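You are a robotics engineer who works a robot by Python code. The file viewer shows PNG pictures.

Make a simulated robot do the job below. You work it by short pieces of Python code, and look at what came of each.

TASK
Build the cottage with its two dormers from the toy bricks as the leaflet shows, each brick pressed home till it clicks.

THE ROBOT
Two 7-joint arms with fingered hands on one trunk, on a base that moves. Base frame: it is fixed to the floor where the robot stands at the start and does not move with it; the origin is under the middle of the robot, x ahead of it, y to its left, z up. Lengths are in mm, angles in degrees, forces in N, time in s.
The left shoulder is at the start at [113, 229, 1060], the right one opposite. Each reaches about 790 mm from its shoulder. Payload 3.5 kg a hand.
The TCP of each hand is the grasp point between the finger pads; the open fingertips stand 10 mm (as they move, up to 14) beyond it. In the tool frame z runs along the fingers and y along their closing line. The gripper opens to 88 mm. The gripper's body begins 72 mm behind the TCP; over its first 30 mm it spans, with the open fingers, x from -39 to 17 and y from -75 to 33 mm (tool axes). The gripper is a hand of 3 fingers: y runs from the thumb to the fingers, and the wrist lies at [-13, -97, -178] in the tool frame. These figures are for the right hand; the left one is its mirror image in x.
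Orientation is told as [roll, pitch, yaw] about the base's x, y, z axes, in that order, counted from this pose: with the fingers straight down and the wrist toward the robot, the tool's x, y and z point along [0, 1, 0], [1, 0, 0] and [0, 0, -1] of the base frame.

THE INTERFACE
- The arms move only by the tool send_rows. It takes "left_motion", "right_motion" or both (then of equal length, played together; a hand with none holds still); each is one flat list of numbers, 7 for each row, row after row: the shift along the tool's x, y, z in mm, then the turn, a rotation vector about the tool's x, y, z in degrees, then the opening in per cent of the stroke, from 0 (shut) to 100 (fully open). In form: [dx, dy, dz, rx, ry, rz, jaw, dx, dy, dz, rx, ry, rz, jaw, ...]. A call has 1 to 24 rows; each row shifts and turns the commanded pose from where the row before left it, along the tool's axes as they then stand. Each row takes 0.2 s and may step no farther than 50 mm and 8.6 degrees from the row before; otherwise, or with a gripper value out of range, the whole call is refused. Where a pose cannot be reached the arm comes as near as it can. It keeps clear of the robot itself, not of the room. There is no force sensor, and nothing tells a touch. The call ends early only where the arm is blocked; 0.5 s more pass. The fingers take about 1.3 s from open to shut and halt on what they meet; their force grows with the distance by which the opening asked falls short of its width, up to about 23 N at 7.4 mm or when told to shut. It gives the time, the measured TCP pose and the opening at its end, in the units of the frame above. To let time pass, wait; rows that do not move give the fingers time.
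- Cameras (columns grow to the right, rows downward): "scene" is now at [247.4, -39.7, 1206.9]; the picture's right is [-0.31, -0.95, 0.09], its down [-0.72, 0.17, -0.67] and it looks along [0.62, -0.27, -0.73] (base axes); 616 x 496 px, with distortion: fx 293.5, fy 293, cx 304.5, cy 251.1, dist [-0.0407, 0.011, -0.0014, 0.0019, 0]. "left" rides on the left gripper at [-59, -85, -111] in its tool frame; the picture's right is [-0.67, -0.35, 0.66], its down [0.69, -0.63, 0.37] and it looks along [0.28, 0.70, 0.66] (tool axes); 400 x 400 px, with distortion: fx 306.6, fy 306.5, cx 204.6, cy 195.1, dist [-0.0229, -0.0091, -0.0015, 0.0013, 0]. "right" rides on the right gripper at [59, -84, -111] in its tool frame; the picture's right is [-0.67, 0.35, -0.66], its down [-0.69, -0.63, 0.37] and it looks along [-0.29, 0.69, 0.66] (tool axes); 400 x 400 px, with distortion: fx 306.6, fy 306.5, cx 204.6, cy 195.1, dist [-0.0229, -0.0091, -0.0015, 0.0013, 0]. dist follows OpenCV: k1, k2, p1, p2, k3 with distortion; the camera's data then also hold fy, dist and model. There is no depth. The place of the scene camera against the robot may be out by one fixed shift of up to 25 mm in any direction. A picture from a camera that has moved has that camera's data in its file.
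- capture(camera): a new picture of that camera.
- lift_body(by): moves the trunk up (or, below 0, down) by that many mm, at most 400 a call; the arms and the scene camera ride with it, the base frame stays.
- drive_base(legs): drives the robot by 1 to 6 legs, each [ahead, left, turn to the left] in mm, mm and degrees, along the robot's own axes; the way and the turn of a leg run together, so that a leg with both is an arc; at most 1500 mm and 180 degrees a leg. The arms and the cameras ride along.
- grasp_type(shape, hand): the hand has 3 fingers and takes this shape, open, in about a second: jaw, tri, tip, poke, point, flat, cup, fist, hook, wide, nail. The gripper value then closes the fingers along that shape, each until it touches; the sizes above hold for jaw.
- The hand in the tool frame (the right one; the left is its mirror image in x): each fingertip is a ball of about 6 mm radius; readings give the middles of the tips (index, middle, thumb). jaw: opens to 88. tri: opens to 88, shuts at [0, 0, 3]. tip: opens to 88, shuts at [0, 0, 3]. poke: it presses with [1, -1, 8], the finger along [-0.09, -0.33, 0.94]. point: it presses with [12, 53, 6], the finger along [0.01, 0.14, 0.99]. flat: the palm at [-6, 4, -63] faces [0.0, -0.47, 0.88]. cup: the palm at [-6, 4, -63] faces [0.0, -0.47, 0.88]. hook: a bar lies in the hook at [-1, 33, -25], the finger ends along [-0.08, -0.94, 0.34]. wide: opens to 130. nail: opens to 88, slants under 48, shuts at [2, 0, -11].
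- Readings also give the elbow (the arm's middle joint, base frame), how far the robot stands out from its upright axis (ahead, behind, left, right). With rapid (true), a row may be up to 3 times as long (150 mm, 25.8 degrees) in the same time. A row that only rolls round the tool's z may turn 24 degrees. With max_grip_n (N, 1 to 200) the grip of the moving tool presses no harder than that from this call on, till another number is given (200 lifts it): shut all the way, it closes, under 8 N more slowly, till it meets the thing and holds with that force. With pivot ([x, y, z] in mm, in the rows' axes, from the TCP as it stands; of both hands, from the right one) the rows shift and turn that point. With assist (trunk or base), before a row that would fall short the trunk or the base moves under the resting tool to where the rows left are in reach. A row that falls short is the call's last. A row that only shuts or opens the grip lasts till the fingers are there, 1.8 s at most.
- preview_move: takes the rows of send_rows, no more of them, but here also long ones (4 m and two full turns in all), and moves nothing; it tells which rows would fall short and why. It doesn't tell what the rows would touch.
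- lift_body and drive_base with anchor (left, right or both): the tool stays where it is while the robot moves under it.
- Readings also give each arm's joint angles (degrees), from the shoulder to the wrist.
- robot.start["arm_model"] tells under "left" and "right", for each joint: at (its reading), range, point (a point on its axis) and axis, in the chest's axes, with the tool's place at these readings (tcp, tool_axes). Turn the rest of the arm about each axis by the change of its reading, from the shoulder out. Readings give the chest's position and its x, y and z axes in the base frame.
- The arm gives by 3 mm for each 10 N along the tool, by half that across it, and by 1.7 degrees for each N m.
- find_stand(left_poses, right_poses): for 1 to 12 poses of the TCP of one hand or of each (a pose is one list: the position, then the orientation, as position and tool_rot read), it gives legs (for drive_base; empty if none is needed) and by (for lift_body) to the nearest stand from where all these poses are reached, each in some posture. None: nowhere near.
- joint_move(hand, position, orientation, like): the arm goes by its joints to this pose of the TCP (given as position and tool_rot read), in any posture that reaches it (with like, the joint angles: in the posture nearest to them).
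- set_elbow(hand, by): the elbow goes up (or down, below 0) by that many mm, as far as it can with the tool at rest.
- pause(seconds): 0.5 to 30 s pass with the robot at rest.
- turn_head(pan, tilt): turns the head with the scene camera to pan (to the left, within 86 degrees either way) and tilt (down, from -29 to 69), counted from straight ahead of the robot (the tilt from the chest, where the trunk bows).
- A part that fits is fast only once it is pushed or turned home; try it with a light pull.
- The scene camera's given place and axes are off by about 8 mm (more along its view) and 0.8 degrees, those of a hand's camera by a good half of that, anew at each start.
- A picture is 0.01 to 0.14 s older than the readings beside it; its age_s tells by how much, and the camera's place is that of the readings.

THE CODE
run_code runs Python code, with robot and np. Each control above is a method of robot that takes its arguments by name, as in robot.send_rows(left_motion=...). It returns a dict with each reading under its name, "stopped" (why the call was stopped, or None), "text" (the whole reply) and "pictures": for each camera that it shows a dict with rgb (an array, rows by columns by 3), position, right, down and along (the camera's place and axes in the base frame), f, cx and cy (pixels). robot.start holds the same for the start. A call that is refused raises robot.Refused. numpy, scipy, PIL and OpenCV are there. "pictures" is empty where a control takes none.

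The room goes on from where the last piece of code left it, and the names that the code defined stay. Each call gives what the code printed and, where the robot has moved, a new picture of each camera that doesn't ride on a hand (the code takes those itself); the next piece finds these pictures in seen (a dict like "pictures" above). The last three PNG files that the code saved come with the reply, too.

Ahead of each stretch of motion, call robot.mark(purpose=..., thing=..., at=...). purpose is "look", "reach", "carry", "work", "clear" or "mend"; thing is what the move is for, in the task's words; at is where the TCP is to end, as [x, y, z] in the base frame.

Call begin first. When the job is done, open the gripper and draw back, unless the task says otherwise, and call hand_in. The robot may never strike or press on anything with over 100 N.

Request:
begin()

```text
The code runs in /workdir/runs/start0.
clock: 0.0
left_position: [466.8, -28.7, 1147.3]
left_tool_rot: [0.0, 0.0, 0.2]
left_gripper_width: 87.4
left_shape: jaw
left_fingertips: [[-4.9, 48.6, 1.9], [8.8, 49.8, 2.2], [0.0, -50.0, 1.0]]
left_joint angles: [149.2, 44.5, -80.2, 94.3, 135.5, -112.4, 119.1]
left_elbow: [324.3, 264.7, 1276.7]
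right_position: [376.0, -337.1, 1109.5]
right_tool_rot: [0.0, 0.2, 0.1]
right_gripper_width: 87.3
right_shape: jaw
right_fingertips: [[5.4, 49.2, 1.7], [-9.3, 49.5, 2.9], [0.2, -50.1, 0.4]]
right_joint angles: [67.5, 146.9, -23.1, 125.3, 151.8, -73.0, 44.7]
right_elbow: [4.8, -437.9, 1233.0]
trunk travel left (down, up): [-125.0, 330.0]
robot x, y, heading: [1.0, 4.2, -0.2]
stands out: [531.0, 238.0, 316.0, 513.0]
chest position: [57.6, -1.3, 1037.9]
chest axes: [[0.9587, 0.0003, -0.2843], [0.0, 1.0, 0.0012], [0.2843, -0.0011, 0.9587]]
head pan, tilt: [-18.6, 31.8]
at 0 s; pictures: scene
```

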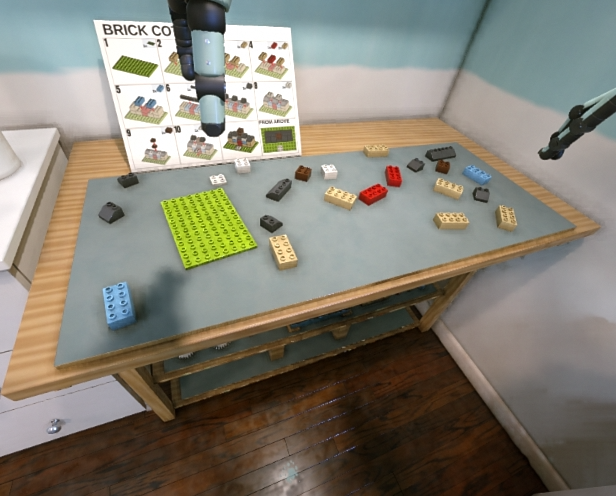

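```python
import os, pprint
from PIL import Image
print(os.getcwd(), os.listdir('.'))
s=robot.start
for k,v in s.items():
    if k!='pictures': print(k, ':', v)
for k,v in s['pictures'].items():
    print(k,{a:(b if a!='rgb' else b.shape) for a,b in v.items()})
print([m for m in dir(robot) if not m.startswith('_')])
for c in ['left','right','scene']:
    r=robot.capture(camera=c)
    p=r['pictures'][c]
    print(c,{a:(b if a!='rgb' else b.shape) for a,b in p.items()})
    im=Image.fromarray(p['rgb']); im=im.resize((im.width*2,im.height*2),Image.LANCZOS); im.save(c+'.png')
```

```text
/workdir/runs/start0 ['now.json', '.link', '.new', '.mark', '.shown', 'printed.txt', 'pics']
stopped : None
text : clock: 0.0
left_position: [466.8, -28.7, 1147.3]
left_tool_rot: [0.0, 0.0, 0.2]
left_gripper_width: 87.4
left_shape: jaw
left_fingertips: [[-4.9, 48.6, 1.9], [8.8, 49.8, 2.2], [0.0, -50.0, 1.0]]
left_joint angles: [149.2, 44.5, -80.2, 94.3, 135.5, -112.4, 119.1]
left_elbow: [324.3, 264.7, 1276.7]
right_position: [376.0, -337.1, 1109.5]
right_tool_rot: [0.0, 0.2, 0.1]
right_gripper_width: 87.3
right_shape: jaw
right_fingertips: [[5.4, 49.2, 1.7], [-9.3, 49.5, 2.9], [0.2, -50.1, 0.4]]
right_joint angles: [67.5, 146.9, -23.1, 125.3, 151.8, -73.0, 44.7]
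right_elbow: [4.8, -437.9, 1233.0]
trunk travel left (down, up): [-125.0, 330.0]
robot x, y, heading: [1.0, 4.2, -0.2]
stands out: [531.0, 238.0, 316.0, 513.0]
chest position: [57.6, -1.3, 1037.9]
chest axes: [[0.9587, 0.0003, -0.2843], [0.0, 1.0, 0.0012], [0.2843, -0.0011, 0.9587]]
head pan, tilt: [-18.6, 31.8]
clock : 0.0
left_position : [466.8, -28.7, 1147.3]
left_tool_rot : [0.0, 0.0, 0.2]
left_gripper_width : 87.4
left_shape : jaw
left_fingertips : [[-4.9, 48.6, 1.9], [8.8, 49.8, 2.2], [0.0, -50.0, 1.0]]
left_joint angles : [149.2, 44.5, -80.2, 94.3, 135.5, -112.4, 119.1]
left_elbow : [324.3, 264.7, 1276.7]
right_position : [376.0, -337.1, 1109.5]
right_tool_rot : [0.0, 0.2, 0.1]
right_gripper_width : 87.3
right_shape : jaw
right_fingertips : [[5.4, 49.2, 1.7], [-9.3, 49.5, 2.9], [0.2, -50.1, 0.4]]
right_joint angles : [67.5, 146.9, -23.1, 125.3, 151.8, -73.0, 44.7]
right_elbow : [4.8, -437.9, 1233.0]
trunk travel left (down, up) : [-125.0, 330.0]
robot x, y, heading : [1.0, 4.2, -0.2]
stands out : [531.0, 238.0, 316.0, 513.0]
chest position : [57.6, -1.3, 1037.9]
chest axes : [[0.9587, 0.0003, -0.2843], [0.0, 1.0, 0.0012], [0.2843, -0.0011, 0.9587]]
head pan, tilt : [-18.6, 31.8]
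arm_model : {'left': {'at': [149.18, 44.48, -80.22, 94.33, 135.53, -112.43, 119.13], 'range': [[-66.0, 170.0], [-23.0, 147.0], [-147.0, 147.0], [2.0, 144.0], [-164.0, 164.0], [-164.0, 164.0], [-172.0, 172.0]], 'point': [[36.6, 174.2, 0.3], [46.8, 230.7, 35.7], [87.7, 250.0, 113.9], [185.6, 266.7, 302.0], [203.4, 180.2, 339.3], [213.2, -12.3, 364.7], [257.5, -12.4, 332.1]], 'axis': [[0.0006, -0.9557, -0.2944], [-0.8603, -0.1506, 0.4871], [-0.4528, -0.2133, -0.8657], [0.8876, -0.0156, -0.4604], [-0.0503, 0.9902, -0.1305], [-0.8514, 0.4206, -0.3134], [-0.8052, 0.0009, 0.593]], 'slides': [False, False, False, False, False, False, False], 'tcp': [356.9, -25.2, 222.1], 'tool_axes': [[-0.0004, 1.0, -0.0021], [0.9582, 0.0009, 0.2862], [0.2862, -0.0019, -0.9582]]}, 'right': {'at': [67.49, 146.88, -23.05, 125.31, 151.82, -73.03, 44.66], 'range': [[-66.0, 170.0], [-23.0, 147.0], [-147.0, 147.0], [2.0, 144.0], [-164.0, 164.0], [-164.0, 164.0], [-172.0, 172.0]], 'point': [[36.5, -171.8, 0.7], [54.9, -235.5, 12.6], [1.4, -295.4, 54.1], [-105.1, -435.6, 173.5], [-30.4, -418.1, 231.1], [135.7, -347.0, 302.8], [180.0, -347.1, 270.2]], 'axis': [[-0.0012, -0.955, 0.2966], [-0.3802, -0.2739, -0.8834], [-0.5916, -0.6622, 0.4599], [-0.5053, 0.749, 0.4285], [0.8546, 0.3655, 0.3688], [0.7643, -0.6149, 0.1946], [0.8051, -0.0006, -0.5932]], 'slides': [False, False, False, False, False, False, False], 'tcp': [279.4, -334.5, 160.1], 'tool_axes': [[-0.0008, 1.0, -0.0021], [0.9583, 0.0014, 0.2859], [0.2859, -0.0017, -0.9582]]}}
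scene {'position': array([ 247.4,  -39.7, 1206.9]), 'right': array([-0.3059, -0.9478,  0.0896]), 'down': array([-0.7207,  0.169 , -0.6723]), 'along': array([ 0.6221, -0.2702, -0.7348]), 'f': 293.5, 'cx': 304.5, 'cy': 251.1, 'fy': 293.0, 'dist': array([-0.0407,  0.011 , -0.0014,  0.0019,  0.    ]), 'model': 'radial', 'age_s': 0.031, 'rgb': (496, 616, 3)}
right {'position': array([ 288.7, -277.4, 1219.5]), 'right': array([ 0.3518, -0.6691,  0.6546]), 'down': array([-0.6289, -0.6869, -0.3641]), 'along': array([ 0.6933, -0.2836, -0.6625]), 'f': 306.6, 'cx': 204.6, 'cy': 195.1, 'fy': 306.5, 'dist': array([-0.0229, -0.0091, -0.0015,  0.0013,  0.    ]), 'model': 'radial', 'age_s': 0.021, 'rgb': (400, 400, 3)}
left {'position': array([ 380.8,  -86.2, 1257. ]), 'right': array([-0.3475, -0.6702, -0.6558]), 'down': array([-0.6316,  0.6843, -0.3645]), 'along': array([ 0.6931,  0.2875, -0.6611]), 'f': 306.6, 'cx': 204.6, 'cy': 195.1, 'fy': 306.5, 'dist': array([-0.0229, -0.0091, -0.0015,  0.0013,  0.    ]), 'model': 'radial', 'age_s': 0.04, 'rgb': (400, 400, 3)}
['Refused', 'start']
left {'position': array([ 380.8,  -86.2, 1257. ]), 'right': array([-0.3475, -0.6702, -0.6558]), 'down': array([-0.6316,  0.6843, -0.3645]), 'along': array([ 0.6931,  0.2875, -0.6611]), 'f': 306.6, 'cx': 204.6, 'cy': 195.1, 'fy': 306.5, 'dist': array([-0.0229, -0.0091, -0.0015,  0.0013,  0.    ]), 'model': 'radial', 'age_s': 0.04, 'rgb': (400, 400, 3)}
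right {'position': array([ 288.7, -277.4, 1219.5]), 'right': array([ 0.3518, -0.6691,  0.6546]), 'down': array([-0.6289, -0.6869, -0.3641]), 'along': array([ 0.6933, -0.2836, -0.6625]), 'f': 306.6, 'cx': 204.6, 'cy': 195.1, 'fy': 306.5, 'dist': array([-0.0229, -0.0091, -0.0015,  0.0013,  0.    ]), 'model': 'radial', 'age_s': 0.021, 'rgb': (400, 400, 3)}
scene {'position': array([ 247.4,  -39.7, 1206.9]), 'right': array([-0.3059, -0.9478,  0.0896]), 'down': array([-0.7207,  0.169 , -0.6723]), 'along': array([ 0.6221, -0.2702, -0.7348]), 'f': 293.5, 'cx': 304.5, 'cy': 251.1, 'fy': 293.0, 'dist': array([-0.0407,  0.011 , -0.0014,  0.0019,  0.    ]), 'model': 'radial', 'age_s': 0.031, 'rgb': (496, 616, 3)}
at 0 s; pictures: left.png, right.png, scene.png
```

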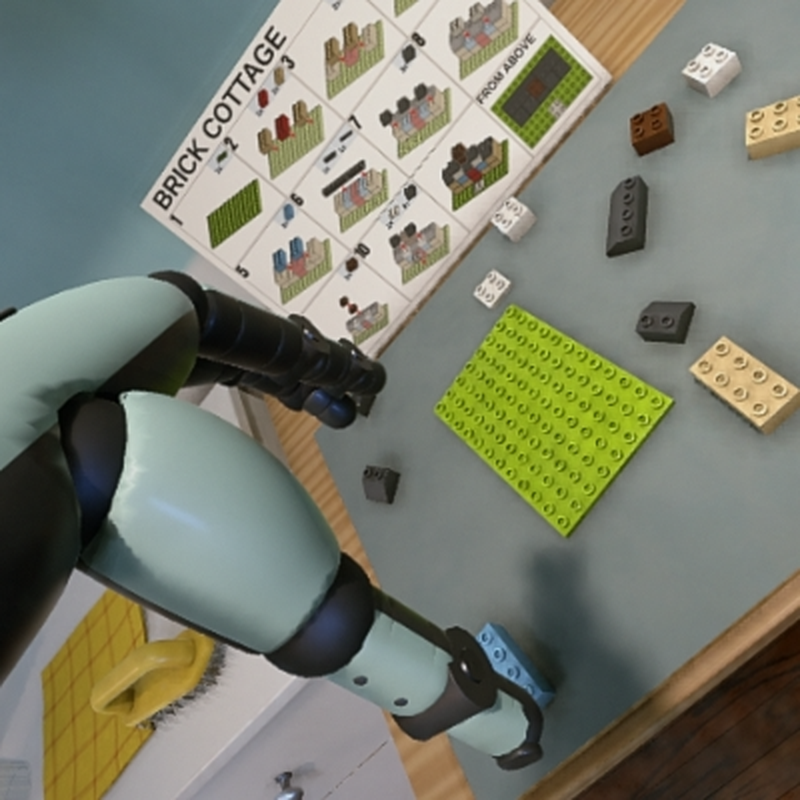

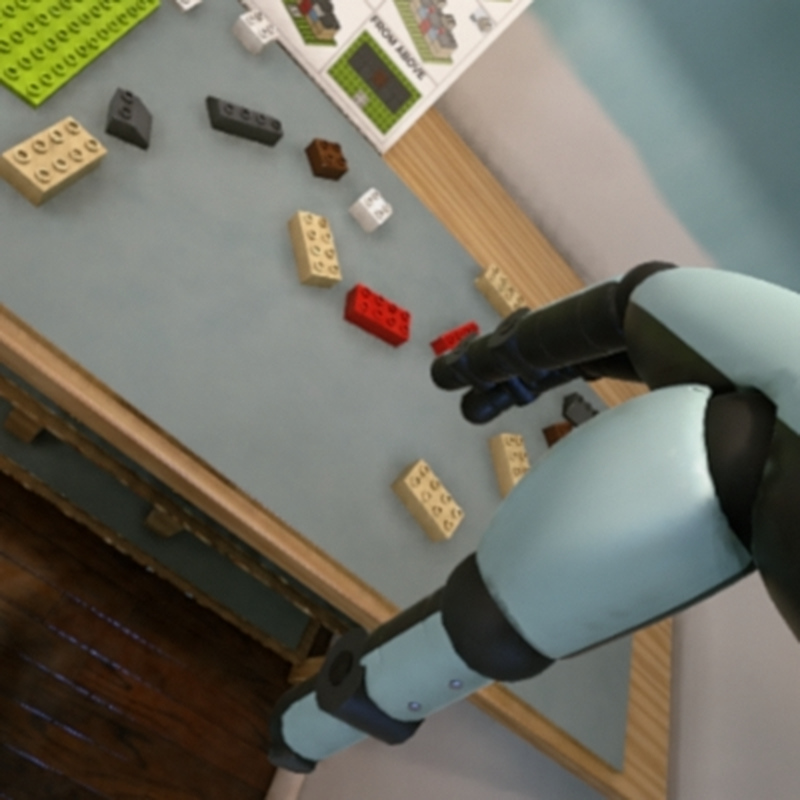

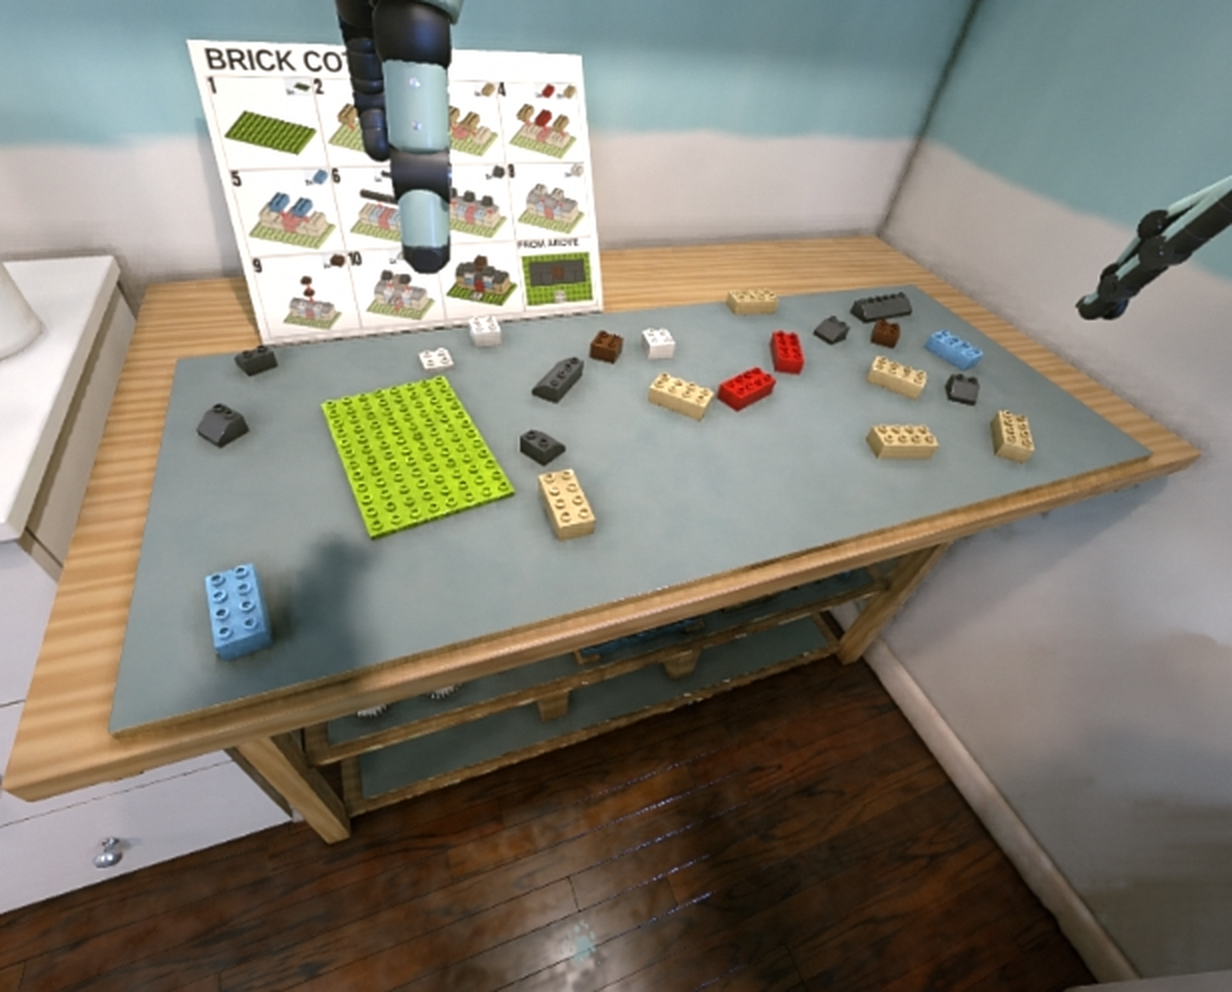

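```python
lib = r'''
import numpy as np, cv2, pickle, os
from PIL import Image, ImageDraw
from scipy.spatial.transform import Rotation as Rot
from scipy.optimize import least_squares
np.set_printoptions(precision=2, suppress=True, linewidth=160)
def Kof(p): return np.array([[p['f'],0,p['cx']],[0,p.get('fy',p['f']),p['cy']],[0,0,1.]])
def Rof(p):
    M=np.array([p['right'],p['down'],p['along']],float).T
    u,s,vt=np.linalg.svd(M); return u@vt
def ray(p,uv):
    uv=np.array(uv,float).reshape(-1,1,2)
    n=cv2.undistortPoints(uv,Kof(p),np.array(p['dist'],float)).reshape(-1,2)
    d=np.c_[n,np.ones(len(n))]@Rof(p).T
    return d/np.linalg.norm(d,axis=1)[:,None]
def onz(p,uv,z):
    d=ray(p,uv); o=np.array(p['position'],float)
    return o+d*((z-o[2])/d[:,2])[:,None]
def proj(p,X):
    X=np.array(X,float).reshape(-1,3)
    c=(X-np.array(p['position'],float))@Rof(p)
    x=c[:,0]/c[:,2]; y=c[:,1]/c[:,2]; k1,k2,p1,p2,k3=p['dist']
    r2=x*x+y*y; g=1+k1*r2+k2*r2*r2+k3*r2**3
    xd=x*g+2*p1*x*y+p2*(r2+2*x*x); yd=y*g+p1*(r2+2*y*y)+2*p2*x*y
    return np.c_[xd*p['f']+p['cx'],yd*p.get('fy',p['f'])+p['cy']]
def tri(obs):
    A=np.zeros((3,3));b=np.zeros(3)
    for p,uv in obs:
        d=ray(p,uv)[0];M=np.eye(3)-np.outer(d,d);A+=M;b+=M@np.array(p['position'],float)
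    X=np.linalg.solve(A,b)
    return X,[np.linalg.norm(proj(p,X)[0]-uv) for p,uv in obs]
def crop(p,box,s,name,grid=0,pts=None,lines=None):
    rgb=p['rgb'] if isinstance(p,dict) else p
    x0,y0,x1,y1=[int(v) for v in box]
    im=Image.fromarray(rgb).crop((x0,y0,x1,y1)).resize((int((x1-x0)*s),int((y1-y0)*s)),Image.BICUBIC)
    d=ImageDraw.Draw(im)
    T=lambda u,v:((u-x0+.5)*s,(v-y0+.5)*s)
    if grid:
        for u in range(-(-x0//grid)*grid,x1,grid):
            a=T(u,0)[0]; d.line([(a,0),(a,8)],fill=(255,0,255)); d.text((a+2,8),str(u),fill=(255,0,255))
        for v in range(-(-y0//grid)*grid,y1,grid):
            a=T(0,v)[1]; d.line([(0,a),(8,a)],fill=(255,0,255)); d.text((10,a-4),str(v),fill=(255,0,255))
    if pts is not None:
        for u,v in pts:
            a,b=T(u,v); d.line([(a-3,b),(a+3,b)],fill=(255,0,255)); d.line([(a,b-3),(a,b+3)],fill=(255,0,255))
    if lines is not None:
        for L in lines:
            d.line([T(*q) for q in L],fill=(255,0,255))
    if name: im.save(name)
    return im
R0=np.array([[0,1,0],[1,0,0],[0,0,-1.]]).T
def rpy2R(r): return Rot.from_euler('xyz',r,degrees=True).as_matrix()@R0
def R2rpy(R): return Rot.from_matrix(R@R0.T).as_euler('xyz',degrees=True)
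'''
open('lib.py','w').write(lib); exec(lib)
P0={c:robot.capture(camera=c)['pictures'][c] for c in ['scene','left','right']}
pickle.dump(P0,open('P0.pkl','wb'))
crop(P0['scene'],(140,160,300,290),7,'a.png',grid=10)
crop(P0['left'],(200,130,360,280),7,'b.png',grid=10)
crop(P0['left'],(60,0,320,200),5,'c.png',grid=20)
```

```text
at 0 s; pictures: a.png, b.png, c.png
```

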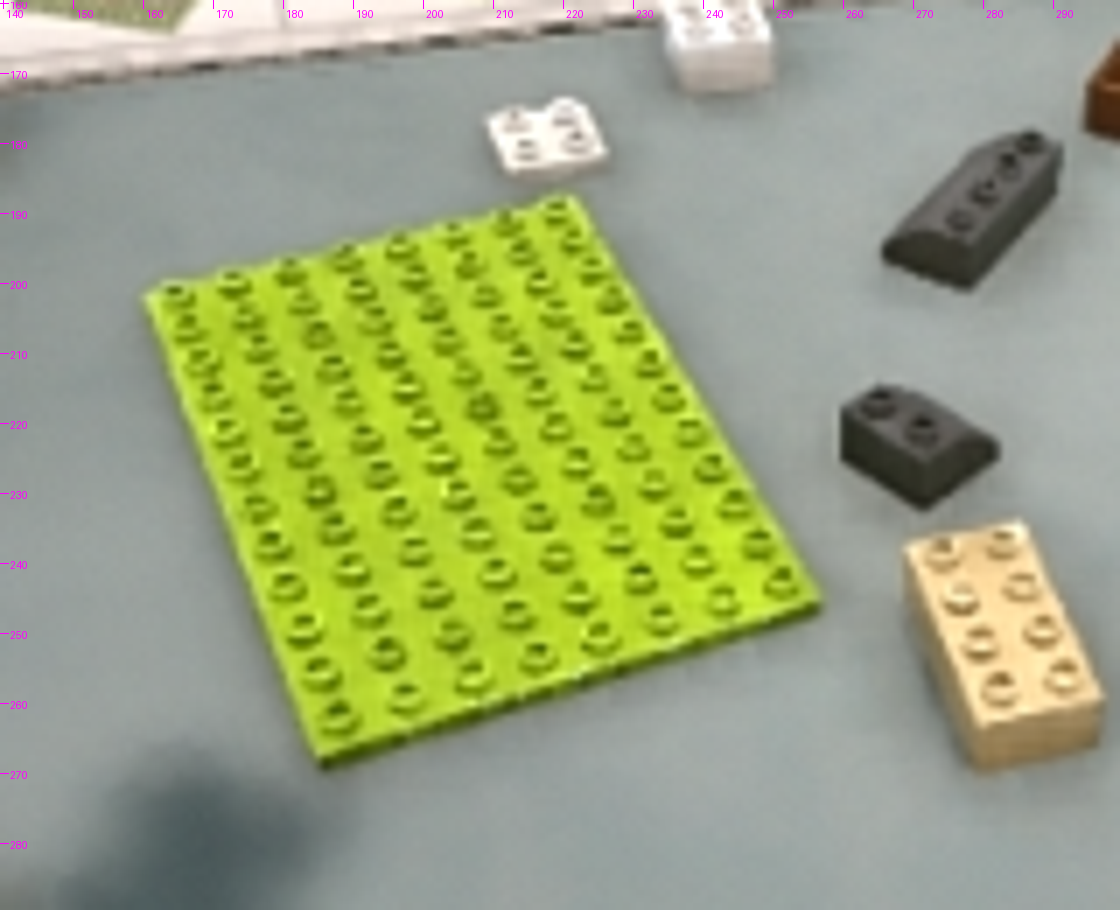

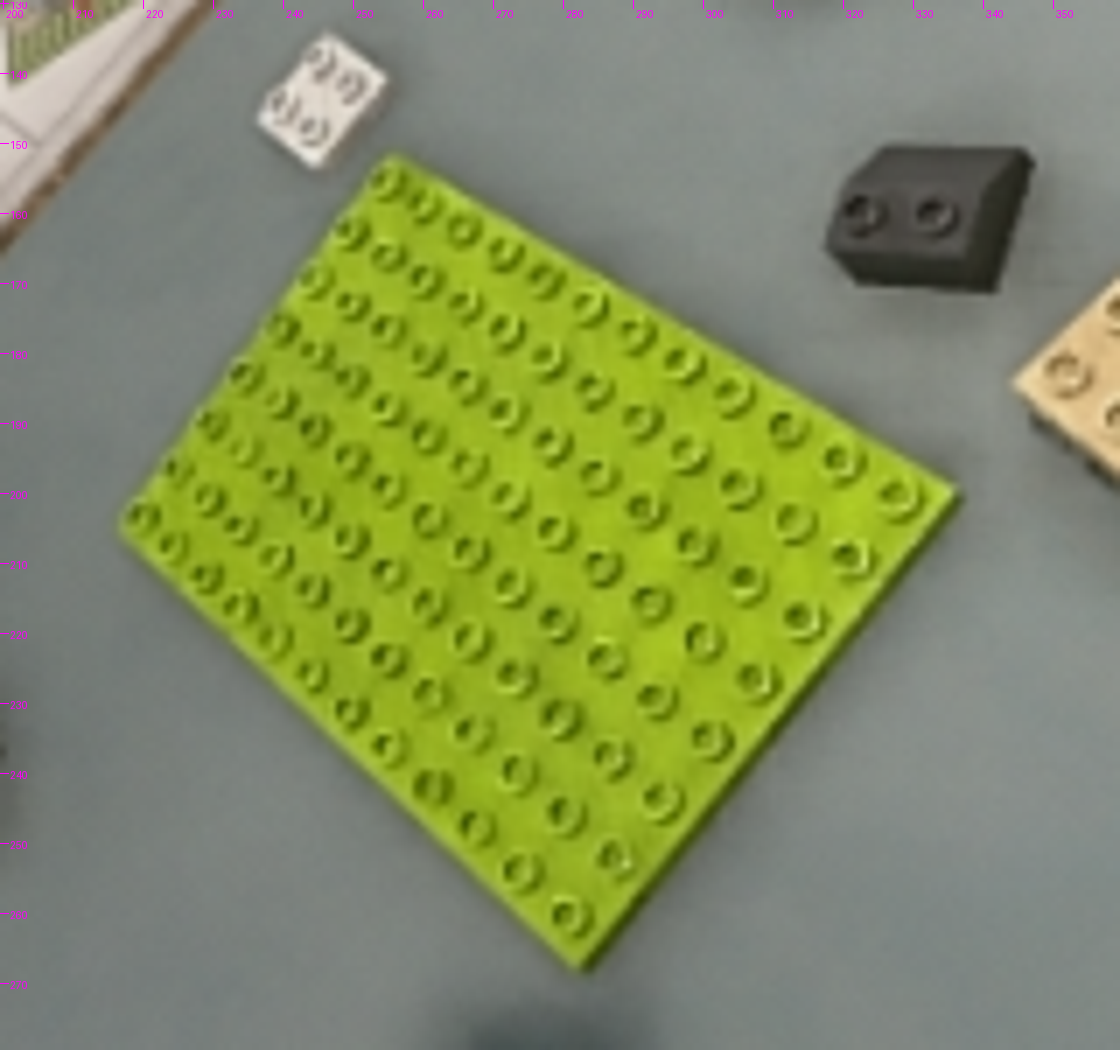

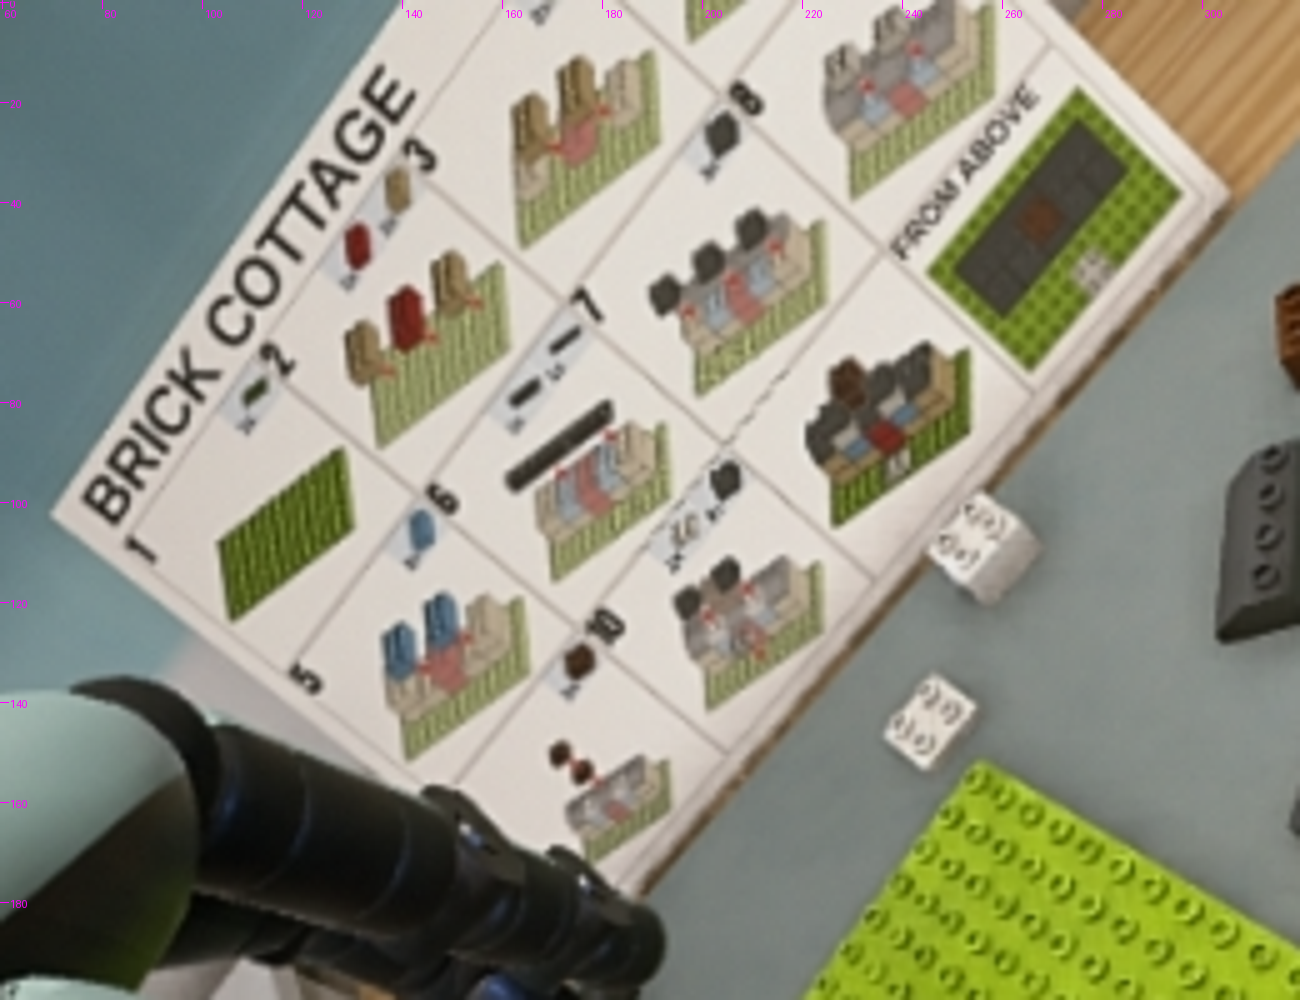

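```python
S,L,Rr=P0['scene'],P0['left'],P0['right']
def c2(box,s,x,y): return (box[0]+x/s-.5, box[1]+y/s-.5)
sc=[c2((140,160),7,*q) for q in [(175,297),(556,212),(782,581),(340,717)]]
lc=[c2((200,130),7,*q) for q in [(143,518),(387,183),(899,498),(571,916)]]
Xs=[]
for a,b in zip(sc,lc):
    X,e=tri([(S,a),(L,b)]); Xs.append(X); print(X,e)
Xs=np.array(Xs); print([np.linalg.norm(Xs[i]-Xs[(i+1)%4]) for i in range(4)])
obj=np.array([[176,112,0],[176,0,0],[0,0,0],[0,112,0]],float)
for p,uv in [(S,sc),(L,lc)]:
    def f(x):
        W=obj@Rot.from_euler('z',x[3],degrees=True).as_matrix().T+x[:3]
        return (proj(p,W)-np.array(uv)).ravel()
    r=least_squares(f,[500,-50,800,0]); print(r.x,r.fun)
# leaflet corners
for a,b in [((94,20),c2((60,0),5,50,514)),((301.5,155),c2((60,0),5,1232,193))]:
    print(tri([(S,a),(L,b)]))
crop(S,(80,10,320,180),5,'a.png',grid=20)
crop(S,(250,130,540,280),4.5,'b.png',grid=20)
crop(Rr,(0,0,320,290),3.5,'c.png',grid=20)
```

```text
[765.93  63.52 832.31] [np.float64(8.334014840582315), np.float64(7.766065004487663)]
[807.46 -44.79 815.64] [np.float64(7.379855436236015), np.float64(7.990526581893368)]
[629.76 -83.64 815.73] [np.float64(7.215632367121655), np.float64(9.15928649405361)]
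[596.13  26.79 830.5 ] [np.float64(8.45445232951799), np.float64(8.859791089130695)]
[np.float64(117.19309914470432), np.float64(181.9007469116247), np.float64(116.3873464170575), np.float64(173.73592577232444)]
[618.99 -93.32 818.6   11.85] [ 0.4   0.12 -0.08 -0.79 -0.55 -0.12  0.24  0.62]
[622.11 -72.94 841.53  12.61] [ 0.01 -0.    0.02  0.02 -0.   -0.05 -0.03  0.03]
(array([ 950.48,  113.27, 1098.97]), [np.float64(15.141097182709574), np.float64(10.637281501576053)])
(array([1041.33, -313.51,  741.7 ]), [np.float64(5.378167884995492), np.float64(7.542515506591564)])
at 0 s; pictures: a.png, b.png, c.png
```

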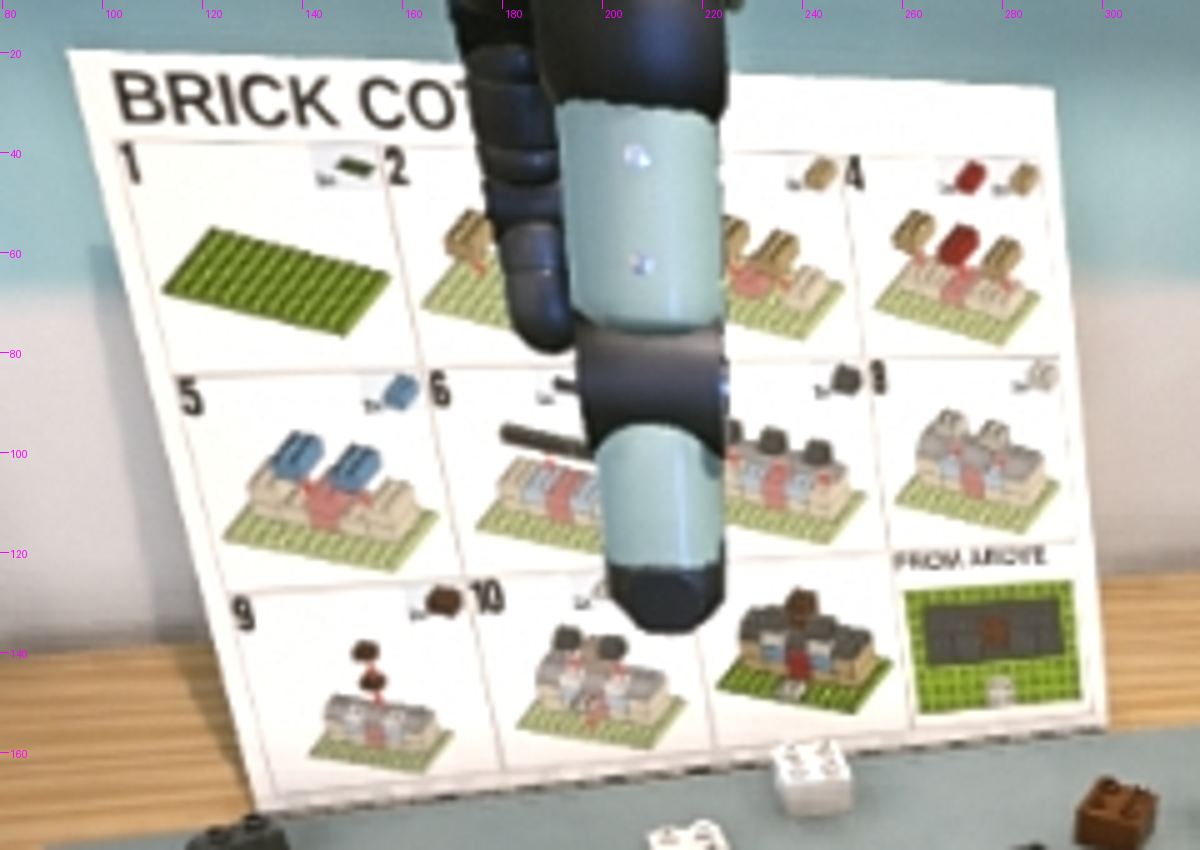

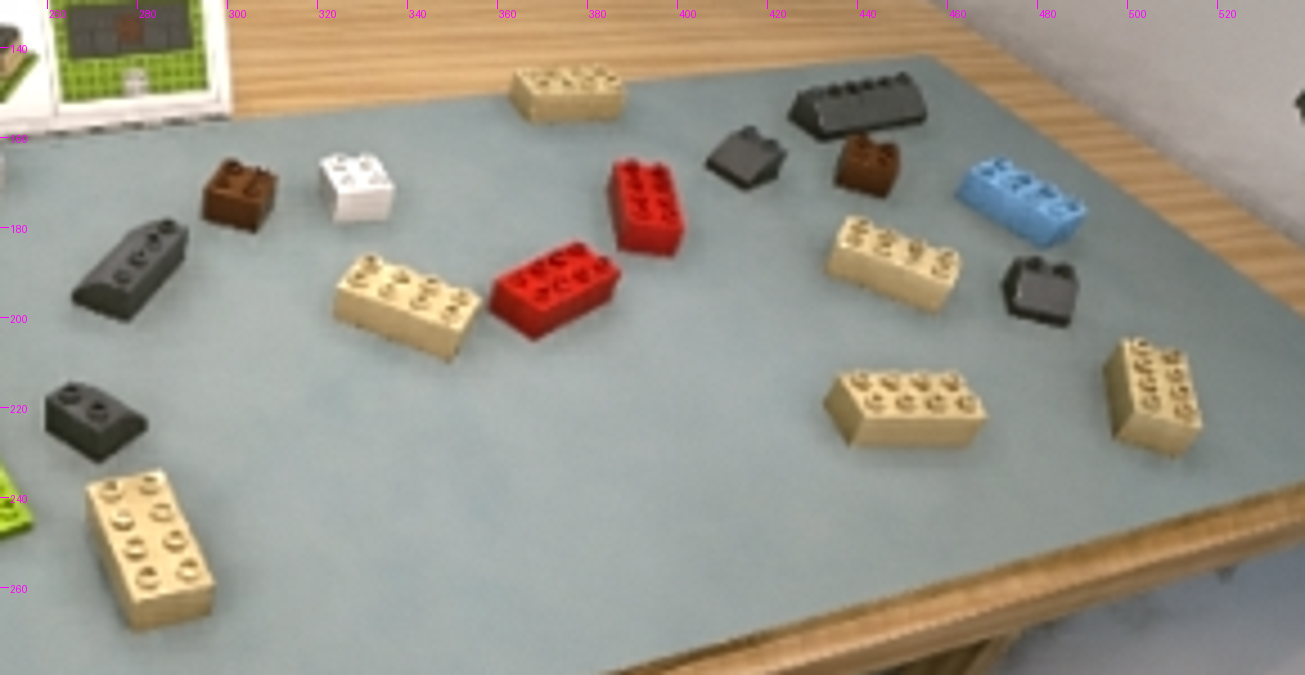

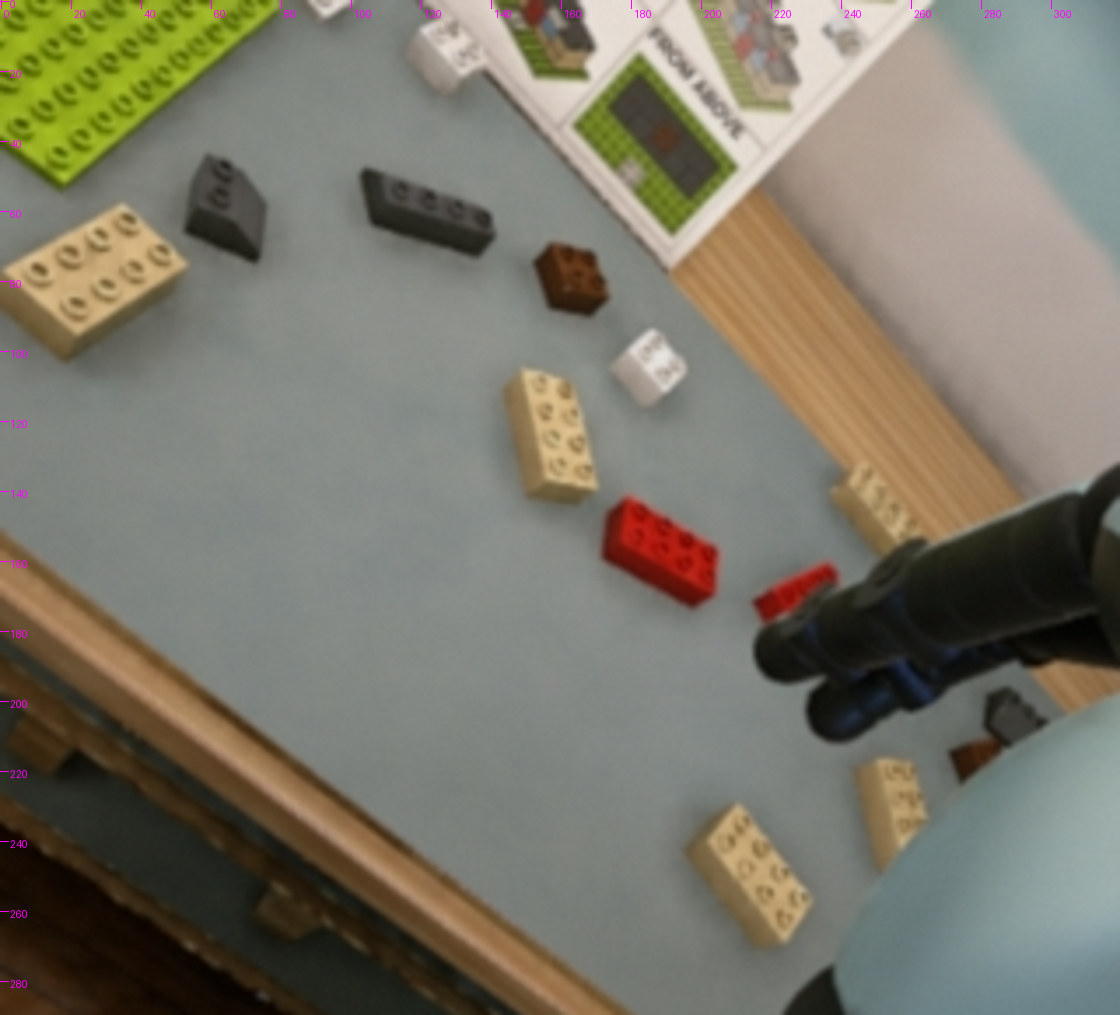

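```python
crop(Rr,(0,0,120,110),9,'a.png',grid=10)
crop(L,(280,0,400,230),5,'b.png',grid=10)
```

```text
at 0 s; pictures: a.png, b.png
```

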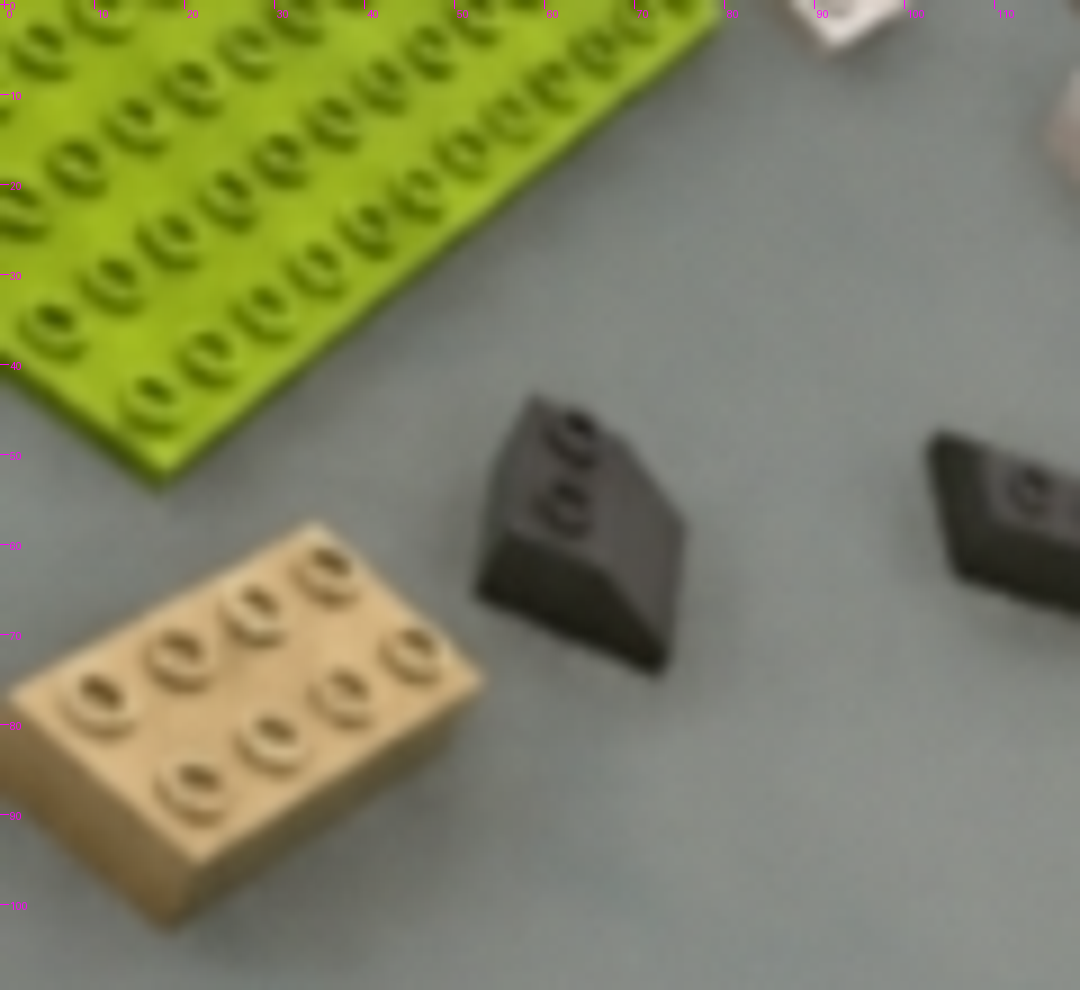

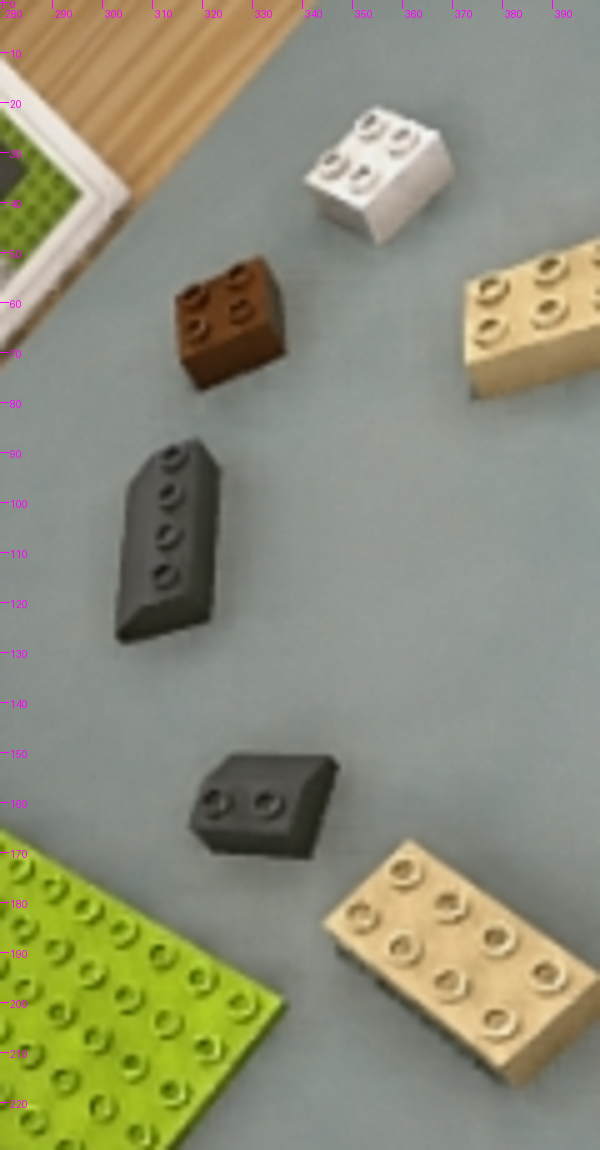

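```python
pairs=[((242,1001),(152,403)),((20,868),(463,155)),((207,1047),(53,324)),((404,872),(412,655)),((548,972),(193,788)),((362,915),(325,574)),((499,1021),(100,703)),((216,802),(574,432)),((267,803),(563,503)),((165,575),(1033,489))]
XX=[]
for a,b in pairs:
    X,e=tri([(L,c2((280,0),5,*a)),(Rr,c2((0,0),9,*b))]);XX.append(X);print(X,np.round(e,1))
print(np.linalg.norm(XX[0]-XX[1])/6,np.linalg.norm(XX[3]-XX[4])/3)
# correct scene camera w/ rough shift
S2=dict(S); S2['position']=S['position']+np.array([3,20,23])
zt=833
for nm,uv in dict(leafBL=(130.5,171.5),leafBR=(301,155.5),matNL=(55,367),matNR=(574,228),matFR=(456,142),matFL=(88,179),tabNL=(2,393),tabNR=(599,225),tabFL=(73,141),tabFR=(438,118)).items():
    print(nm,onz(S2,uv,zt)[0])
for a,b in [((93,19.5),c2((60,0),5,50,514)),((301,155.5),c2((60,0),5,1232,193))]:
    print(tri([(S2,a),(L,b)]))
```

```text
[623.4  -73.77 841.22] [0. 0.]
[717.64 -52.22 840.38] [0.3 0.3]
[619.38 -57.79 842.1 ] [0.2 0.3]
[ 614.88 -128.83  851.45] [0.2 0.2]
[ 565.77 -132.39  853.16] [0.1 0.1]
[ 612.55 -113.13  853.09] [0.3 0.3]
[ 564.61 -116.18  853.18] [0.4 0.4]
[ 673.08 -109.56  854.43] [0.5 0.5]
[ 660.62 -118.82  853.52] [0.3 0.3]
[ 756.52 -152.47  852.52] [0.7 0.7]
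16.112618110941686 16.422739027129484
leafBL [911.81 148.53 833.  ]
leafBR [ 913.3  -261.27  833.  ]
matNL [467.39 211.31 833.  ]
matNR [ 511.05 -799.49  833.  ]
matFR [ 919.69 -775.19  833.  ]
matFL [898.26 233.66 833.  ]
tabNL [448.88 263.65 833.  ]
tabNR [ 504.2  -879.24  833.  ]
tabFL [1081.29  295.08  833.  ]
tabFR [1088.34 -827.76  833.  ]
(array([1005.8 ,  139.32, 1099.37]), [np.float64(1.894441813738613), np.float64(1.3477491291967238)])
(array([ 984.93, -283.07,  792.24]), [np.float64(1.4523923444090747), np.float64(2.0872903683787727)])
at 0 s; pictures: none, as the robot has not moved
```

```python
import time; print(os.cpu_count())
B0=dict(tanA=(283,248),tanB=(340,193.5),tanC=(376,147.5),tanD=(449,185),tanE=(452,217),tanF=(508,214),redA=(373,191.5),redB=(393.5,172),blueL=(117,301),blueR=(478,171),
 s2A=(271,220),s2B=(110,208),s2C=(127,178),s2D=(416,162),s2E=(482,192),s4=(279,187),s6=(442,151),brA=(303,170),brB=(443,164),whA=(241,162),whB=(329,168),whP=(218,179))
for k,uv in B0.items(): print(k,onz(S2,uv,851 if k!='whP' else 838)[0])
def topdown(p,z,x0=430,x1=950,y0=-830,y1=260,s=1.2):
    ys=np.arange(y1,y0,-1/s); xs=np.arange(x1,x0,-1/s)
    Y,X=np.meshgrid(ys,xs); uv=proj(p,np.c_[X.ravel(),Y.ravel(),np.full(X.size,z)]).astype(np.float32).reshape(*X.shape,2)
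    im=Image.fromarray(cv2.remap(p['rgb'],uv[...,0],uv[...,1],cv2.INTER_CUBIC)); d=ImageDraw.Draw(im)
    st=100 if s<2 else 20
    for y in range(int(-(-y0//st)*st),int(y1),st): d.line([((y1-y)*s,0),((y1-y)*s,8)],fill=(255,0,255)); d.text(((y1-y)*s+2,8),str(y),fill=(255,0,255))
    for x in range(int(-(-x0//st)*st),int(x1),st): d.line([(0,(x1-x)*s),(8,(x1-x)*s)],fill=(255,0,255)); d.text((10,(x1-x)*s-4),str(x),fill=(255,0,255))
    return im
topdown(S2,851).save('a.png')
print(robot.find_stand(right_poses=[[860,-690,845,0,0,0],[770,20,845,0,0,102],[630,0,845,0,0,102],[590,-125,845,0,0,12],[580,-680,845,0,0,-20],[880,-110,845,0,0,20],[760,20,930,0,0,12]]))
```

```text
2
tanA [ 586.92 -124.21  851.  ]
tanB [ 715.86 -287.47  851.  ]
tanC [ 892.39 -468.89  851.  ]
tanD [ 697.24 -568.53  851.  ]
tanE [ 592.54 -497.09  851.  ]
tanF [ 573.25 -639.23  851.  ]
redA [ 708.49 -365.33  851.  ]
redB [ 772.77 -455.63  851.  ]
blueL [540.05 137.39 851.  ]
blueR [ 738.49 -695.29  851.  ]
s2A [ 663.04 -120.85  851.  ]
s2B [760.99 168.81 851.  ]
s2C [857.63 146.13 851.  ]
s2D [ 805.91 -543.34  851.  ]
s2E [ 656.27 -636.46  851.  ]
s4 [ 763.84 -162.69  851.  ]
s6 [ 847.25 -658.    851.  ]
brA [ 818.98 -235.17  851.  ]
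brB [ 785.02 -615.44  851.  ]
whA [877.86 -99.37 851.  ]
whB [ 816.59 -300.48  851.  ]
whP [837.34 -39.9  838.  ]
{'stopped': None, 'text': 'legs: [[300.0, -225.0, 0.0], [0.0, 0.0, 15.0]]\nby: 0.0', 'legs': [[300.0, -225.0, 0.0], [0.0, 0.0, 15.0]], 'by': 0.0, 'pictures': {}}
at 0 s; pictures: scene, a.png
```

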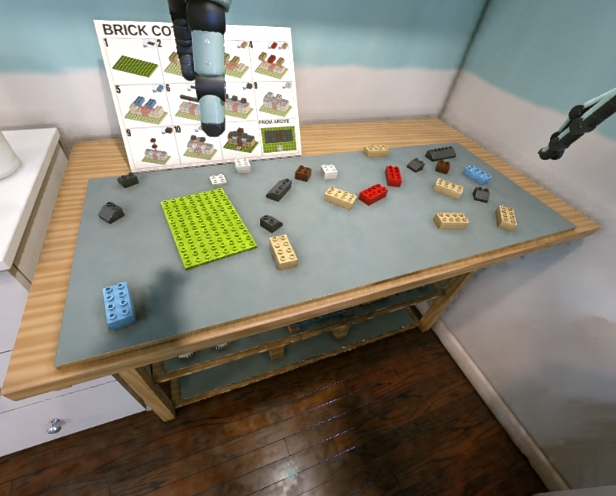

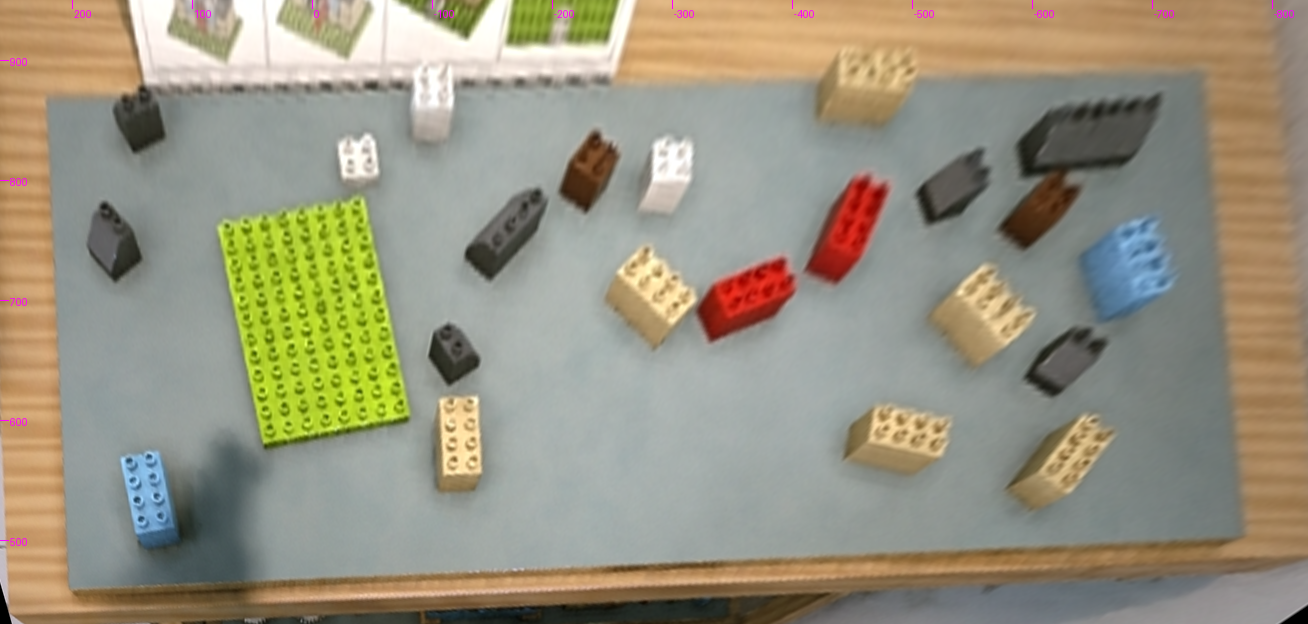

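```python
lib2 = r'''
AM=robot.start['arm_model']
def fk(hand,q,full=False):
    m=AM[hand]; R=np.eye(3); t=np.zeros(3); pts=[]
    for i in range(7):
        a=np.array(m['axis'][i]); a=a/np.linalg.norm(a); p=np.array(m['point'][i])
        pts.append((R@p+t,R@a))
        Ri=Rot.from_rotvec(a*np.radians(q[i]-m['at'][i])).as_matrix()
        t=t+R@(p-Ri@p); R=R@Ri
    T=np.array(m['tool_axes']).T
    out=(R@np.array(m['tcp'])+t,R@T)
    return out+(pts,) if full else out
def chest(st):
    u,s,vt=np.linalg.svd(np.array(st['chest axes']).T)
    return np.array(st['chest position']),u@vt
def ik(hand,P,R,q0,ch,iters=60,margin=3):
    cp,cR=ch; Pc=cR.T@(np.array(P,float)-cp); Rc=cR.T@R
    rg=np.array(AM[hand]['range']); lo,hi=rg[:,0]+margin,rg[:,1]-margin; q=np.clip(np.array(q0,float),lo,hi)
    for it in range(iters):
        p,Rq,pts=fk(hand,q,True)
        e=np.r_[Pc-p,200*Rot.from_matrix(Rc@Rq.T).as_rotvec()]
        if np.linalg.norm(e)<0.3: break
        J=np.array([np.r_[np.cross(a,p-o),200*a] for o,a in pts]).T
        free=np.ones(7)
        for _ in range(3):
            Jf=J*free; dq=np.degrees(Jf.T@np.linalg.solve(Jf@Jf.T+100*np.eye(6),e))
            bad=((q<=lo)&(dq<0))|((q>=hi)&(dq>0))
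            if not bad.any(): break
            free[bad]=0
        dq*=min(1,15/max(1e-9,abs(dq).max())); q=np.clip(q+dq,lo,hi)
    return q,np.linalg.norm(e),cR@pts[3][0]+cp
'''
open('lib2.py','w').write(lib2); exec(lib2)
st0=robot.start; ch0=chest(st0)
for h in ['left','right']:
    p,R,pts=fk(h,st0[h+'_joint angles'],True); print(ch0[1]@p+ch0[0],R2rpy(ch0[1]@R),[ch0[1]@o+ch0[0] for o,a in pts])
def stand(dx,dy,th):
    Rz=Rot.from_euler('z',th,degrees=True).as_matrix()
    return Rz@ch0[0]+np.array([dx,dy,0]),Rz@ch0[1]
# sign check of FK with preview
pv=robot.preview_move(right_motion=[0,150,200,0,0,0,100]); print(pv['text'])
yaws=np.arange(-150,181,30)
for sd in [(200,-120,0),(170,-120,0)]:
    ch=stand(*sd); print(sd, yaws)
    for nm,P in dict(plFar=(775,35,850),plNear=(630,0,850),plTop=(700,20,950),s6=(847,-658,845),tanC=(892,-469,845),blueR=(738,-695,845),tanF=(573,-639,845),tanA=(587,-124,845),brA=(819,-235,845),whA=(878,-99,845)).items():
        out=[]
        for y in yaws:
            q,e,el=ik('right',P,rpy2R([0,0,y]),[70,70,-30,70,150,-70,45],ch)
            out.append('%4.0f'%e if e>1 else ' e%2.0f'%q[3])
        print('%7s'%nm,' '.join(out))
```

```text
[ 463.    -26.68 1149.77] [-0.1  -0.16  0.05] [array([  92.78,  172.91, 1027.99]), array([ 112.62,  229.37, 1059.1 ]), array([ 174.03,  248.62, 1122.48]), array([ 321.3 ,  265.21, 1275.06]), array([ 348.98,  178.71, 1305.75]), array([ 365.64,  -13.8 , 1327.27]), array([ 398.88,  -13.89, 1283.45])]
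[ 371.05 -336.09 1111.57] [ 0.01 -0.11 -0.  ] [array([  92.79, -173.09, 1027.99]), array([ 113.82, -236.8 , 1034.1 ]), array([  74.29, -296.74, 1089.03]), array([   6.08, -437.08, 1233.61]), array([  94.09, -419.71, 1267.61]), array([ 273.79, -348.79, 1289.19]), array([ 307.  , -348.85, 1245.35])]
every row is in reach
right fingertips at the last pose, as now bent (base frame): [[573.0, -331.0, 909.0], [574.0, -345.0, 908.0], [474.0, -336.0, 910.0]]
(200, -120, 0) [-150 -120  -90  -60  -30    0   30   60   90  120  150  180]
  plFar  164  141   60   25  e47  e68  e75  e70  e52   11   50   93
 plNear  229  164   86    2  e92  e105  e112  e111  e102  e87  e70  e54
  plTop  254  179   91    3  e72  e87  e94  e91  e79  e60  e27   28
     s6   83   16  e50  e67  e70  e60  e31   40   74  112  148   91
   tanC   79   24  e47  e69  e79  e77  e64  e36   31   73  131  131
  blueR   10  e67  e83  e92  e91  e81  e63  e34   25   59   40   26
   tanF   28  e113  e126  e132  e130  e121  e106  e94    8   42   23  e93
   tanA  185  125   53    3  e124  e135  e140  e136  e127  e115  e103    2
    brA  157   75  e61  e81  e95  e101  e98  e87  e69  e46    5   25
    whA  180  100   58    9  e52  e67  e67  e54    3   46   82  112
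(170, -120, 0) [-150 -120  -90  -60  -30    0   30   60   90  120  150  180]
  plFar  163  139   66   41  e31  e58  e65  e59  e34   34   70   90
 plNear  228  160   81  e69  e87  e101  e107  e105  e95  e79  e60    4
  plTop  253  172   72  e36  e65  e81  e87  e84  e70  e46   17   42
     s6   92   34  e27  e54  e58  e47   15   62   90  129  152  116
   tanC   87   48    1  e56  e67  e66  e50   13   55   93  131  127
  blueR    6  e54  e75  e85  e84  e74  e54    7   50  171   86   47
   tanF   30  e106  e121  e127  e126  e117  e105  e89    5   45   30  112
   tanA  186  122   48  e108  e120  e131  e135  e130  e120  e108  e95   13
    brA  158   75  e47  e71  e86  e93  e89  e77  e56    2   35   75
    whA  180  107   70   29  e34  e54  e54  e35   31   72  100  145
at 0 s; pictures: scene
```

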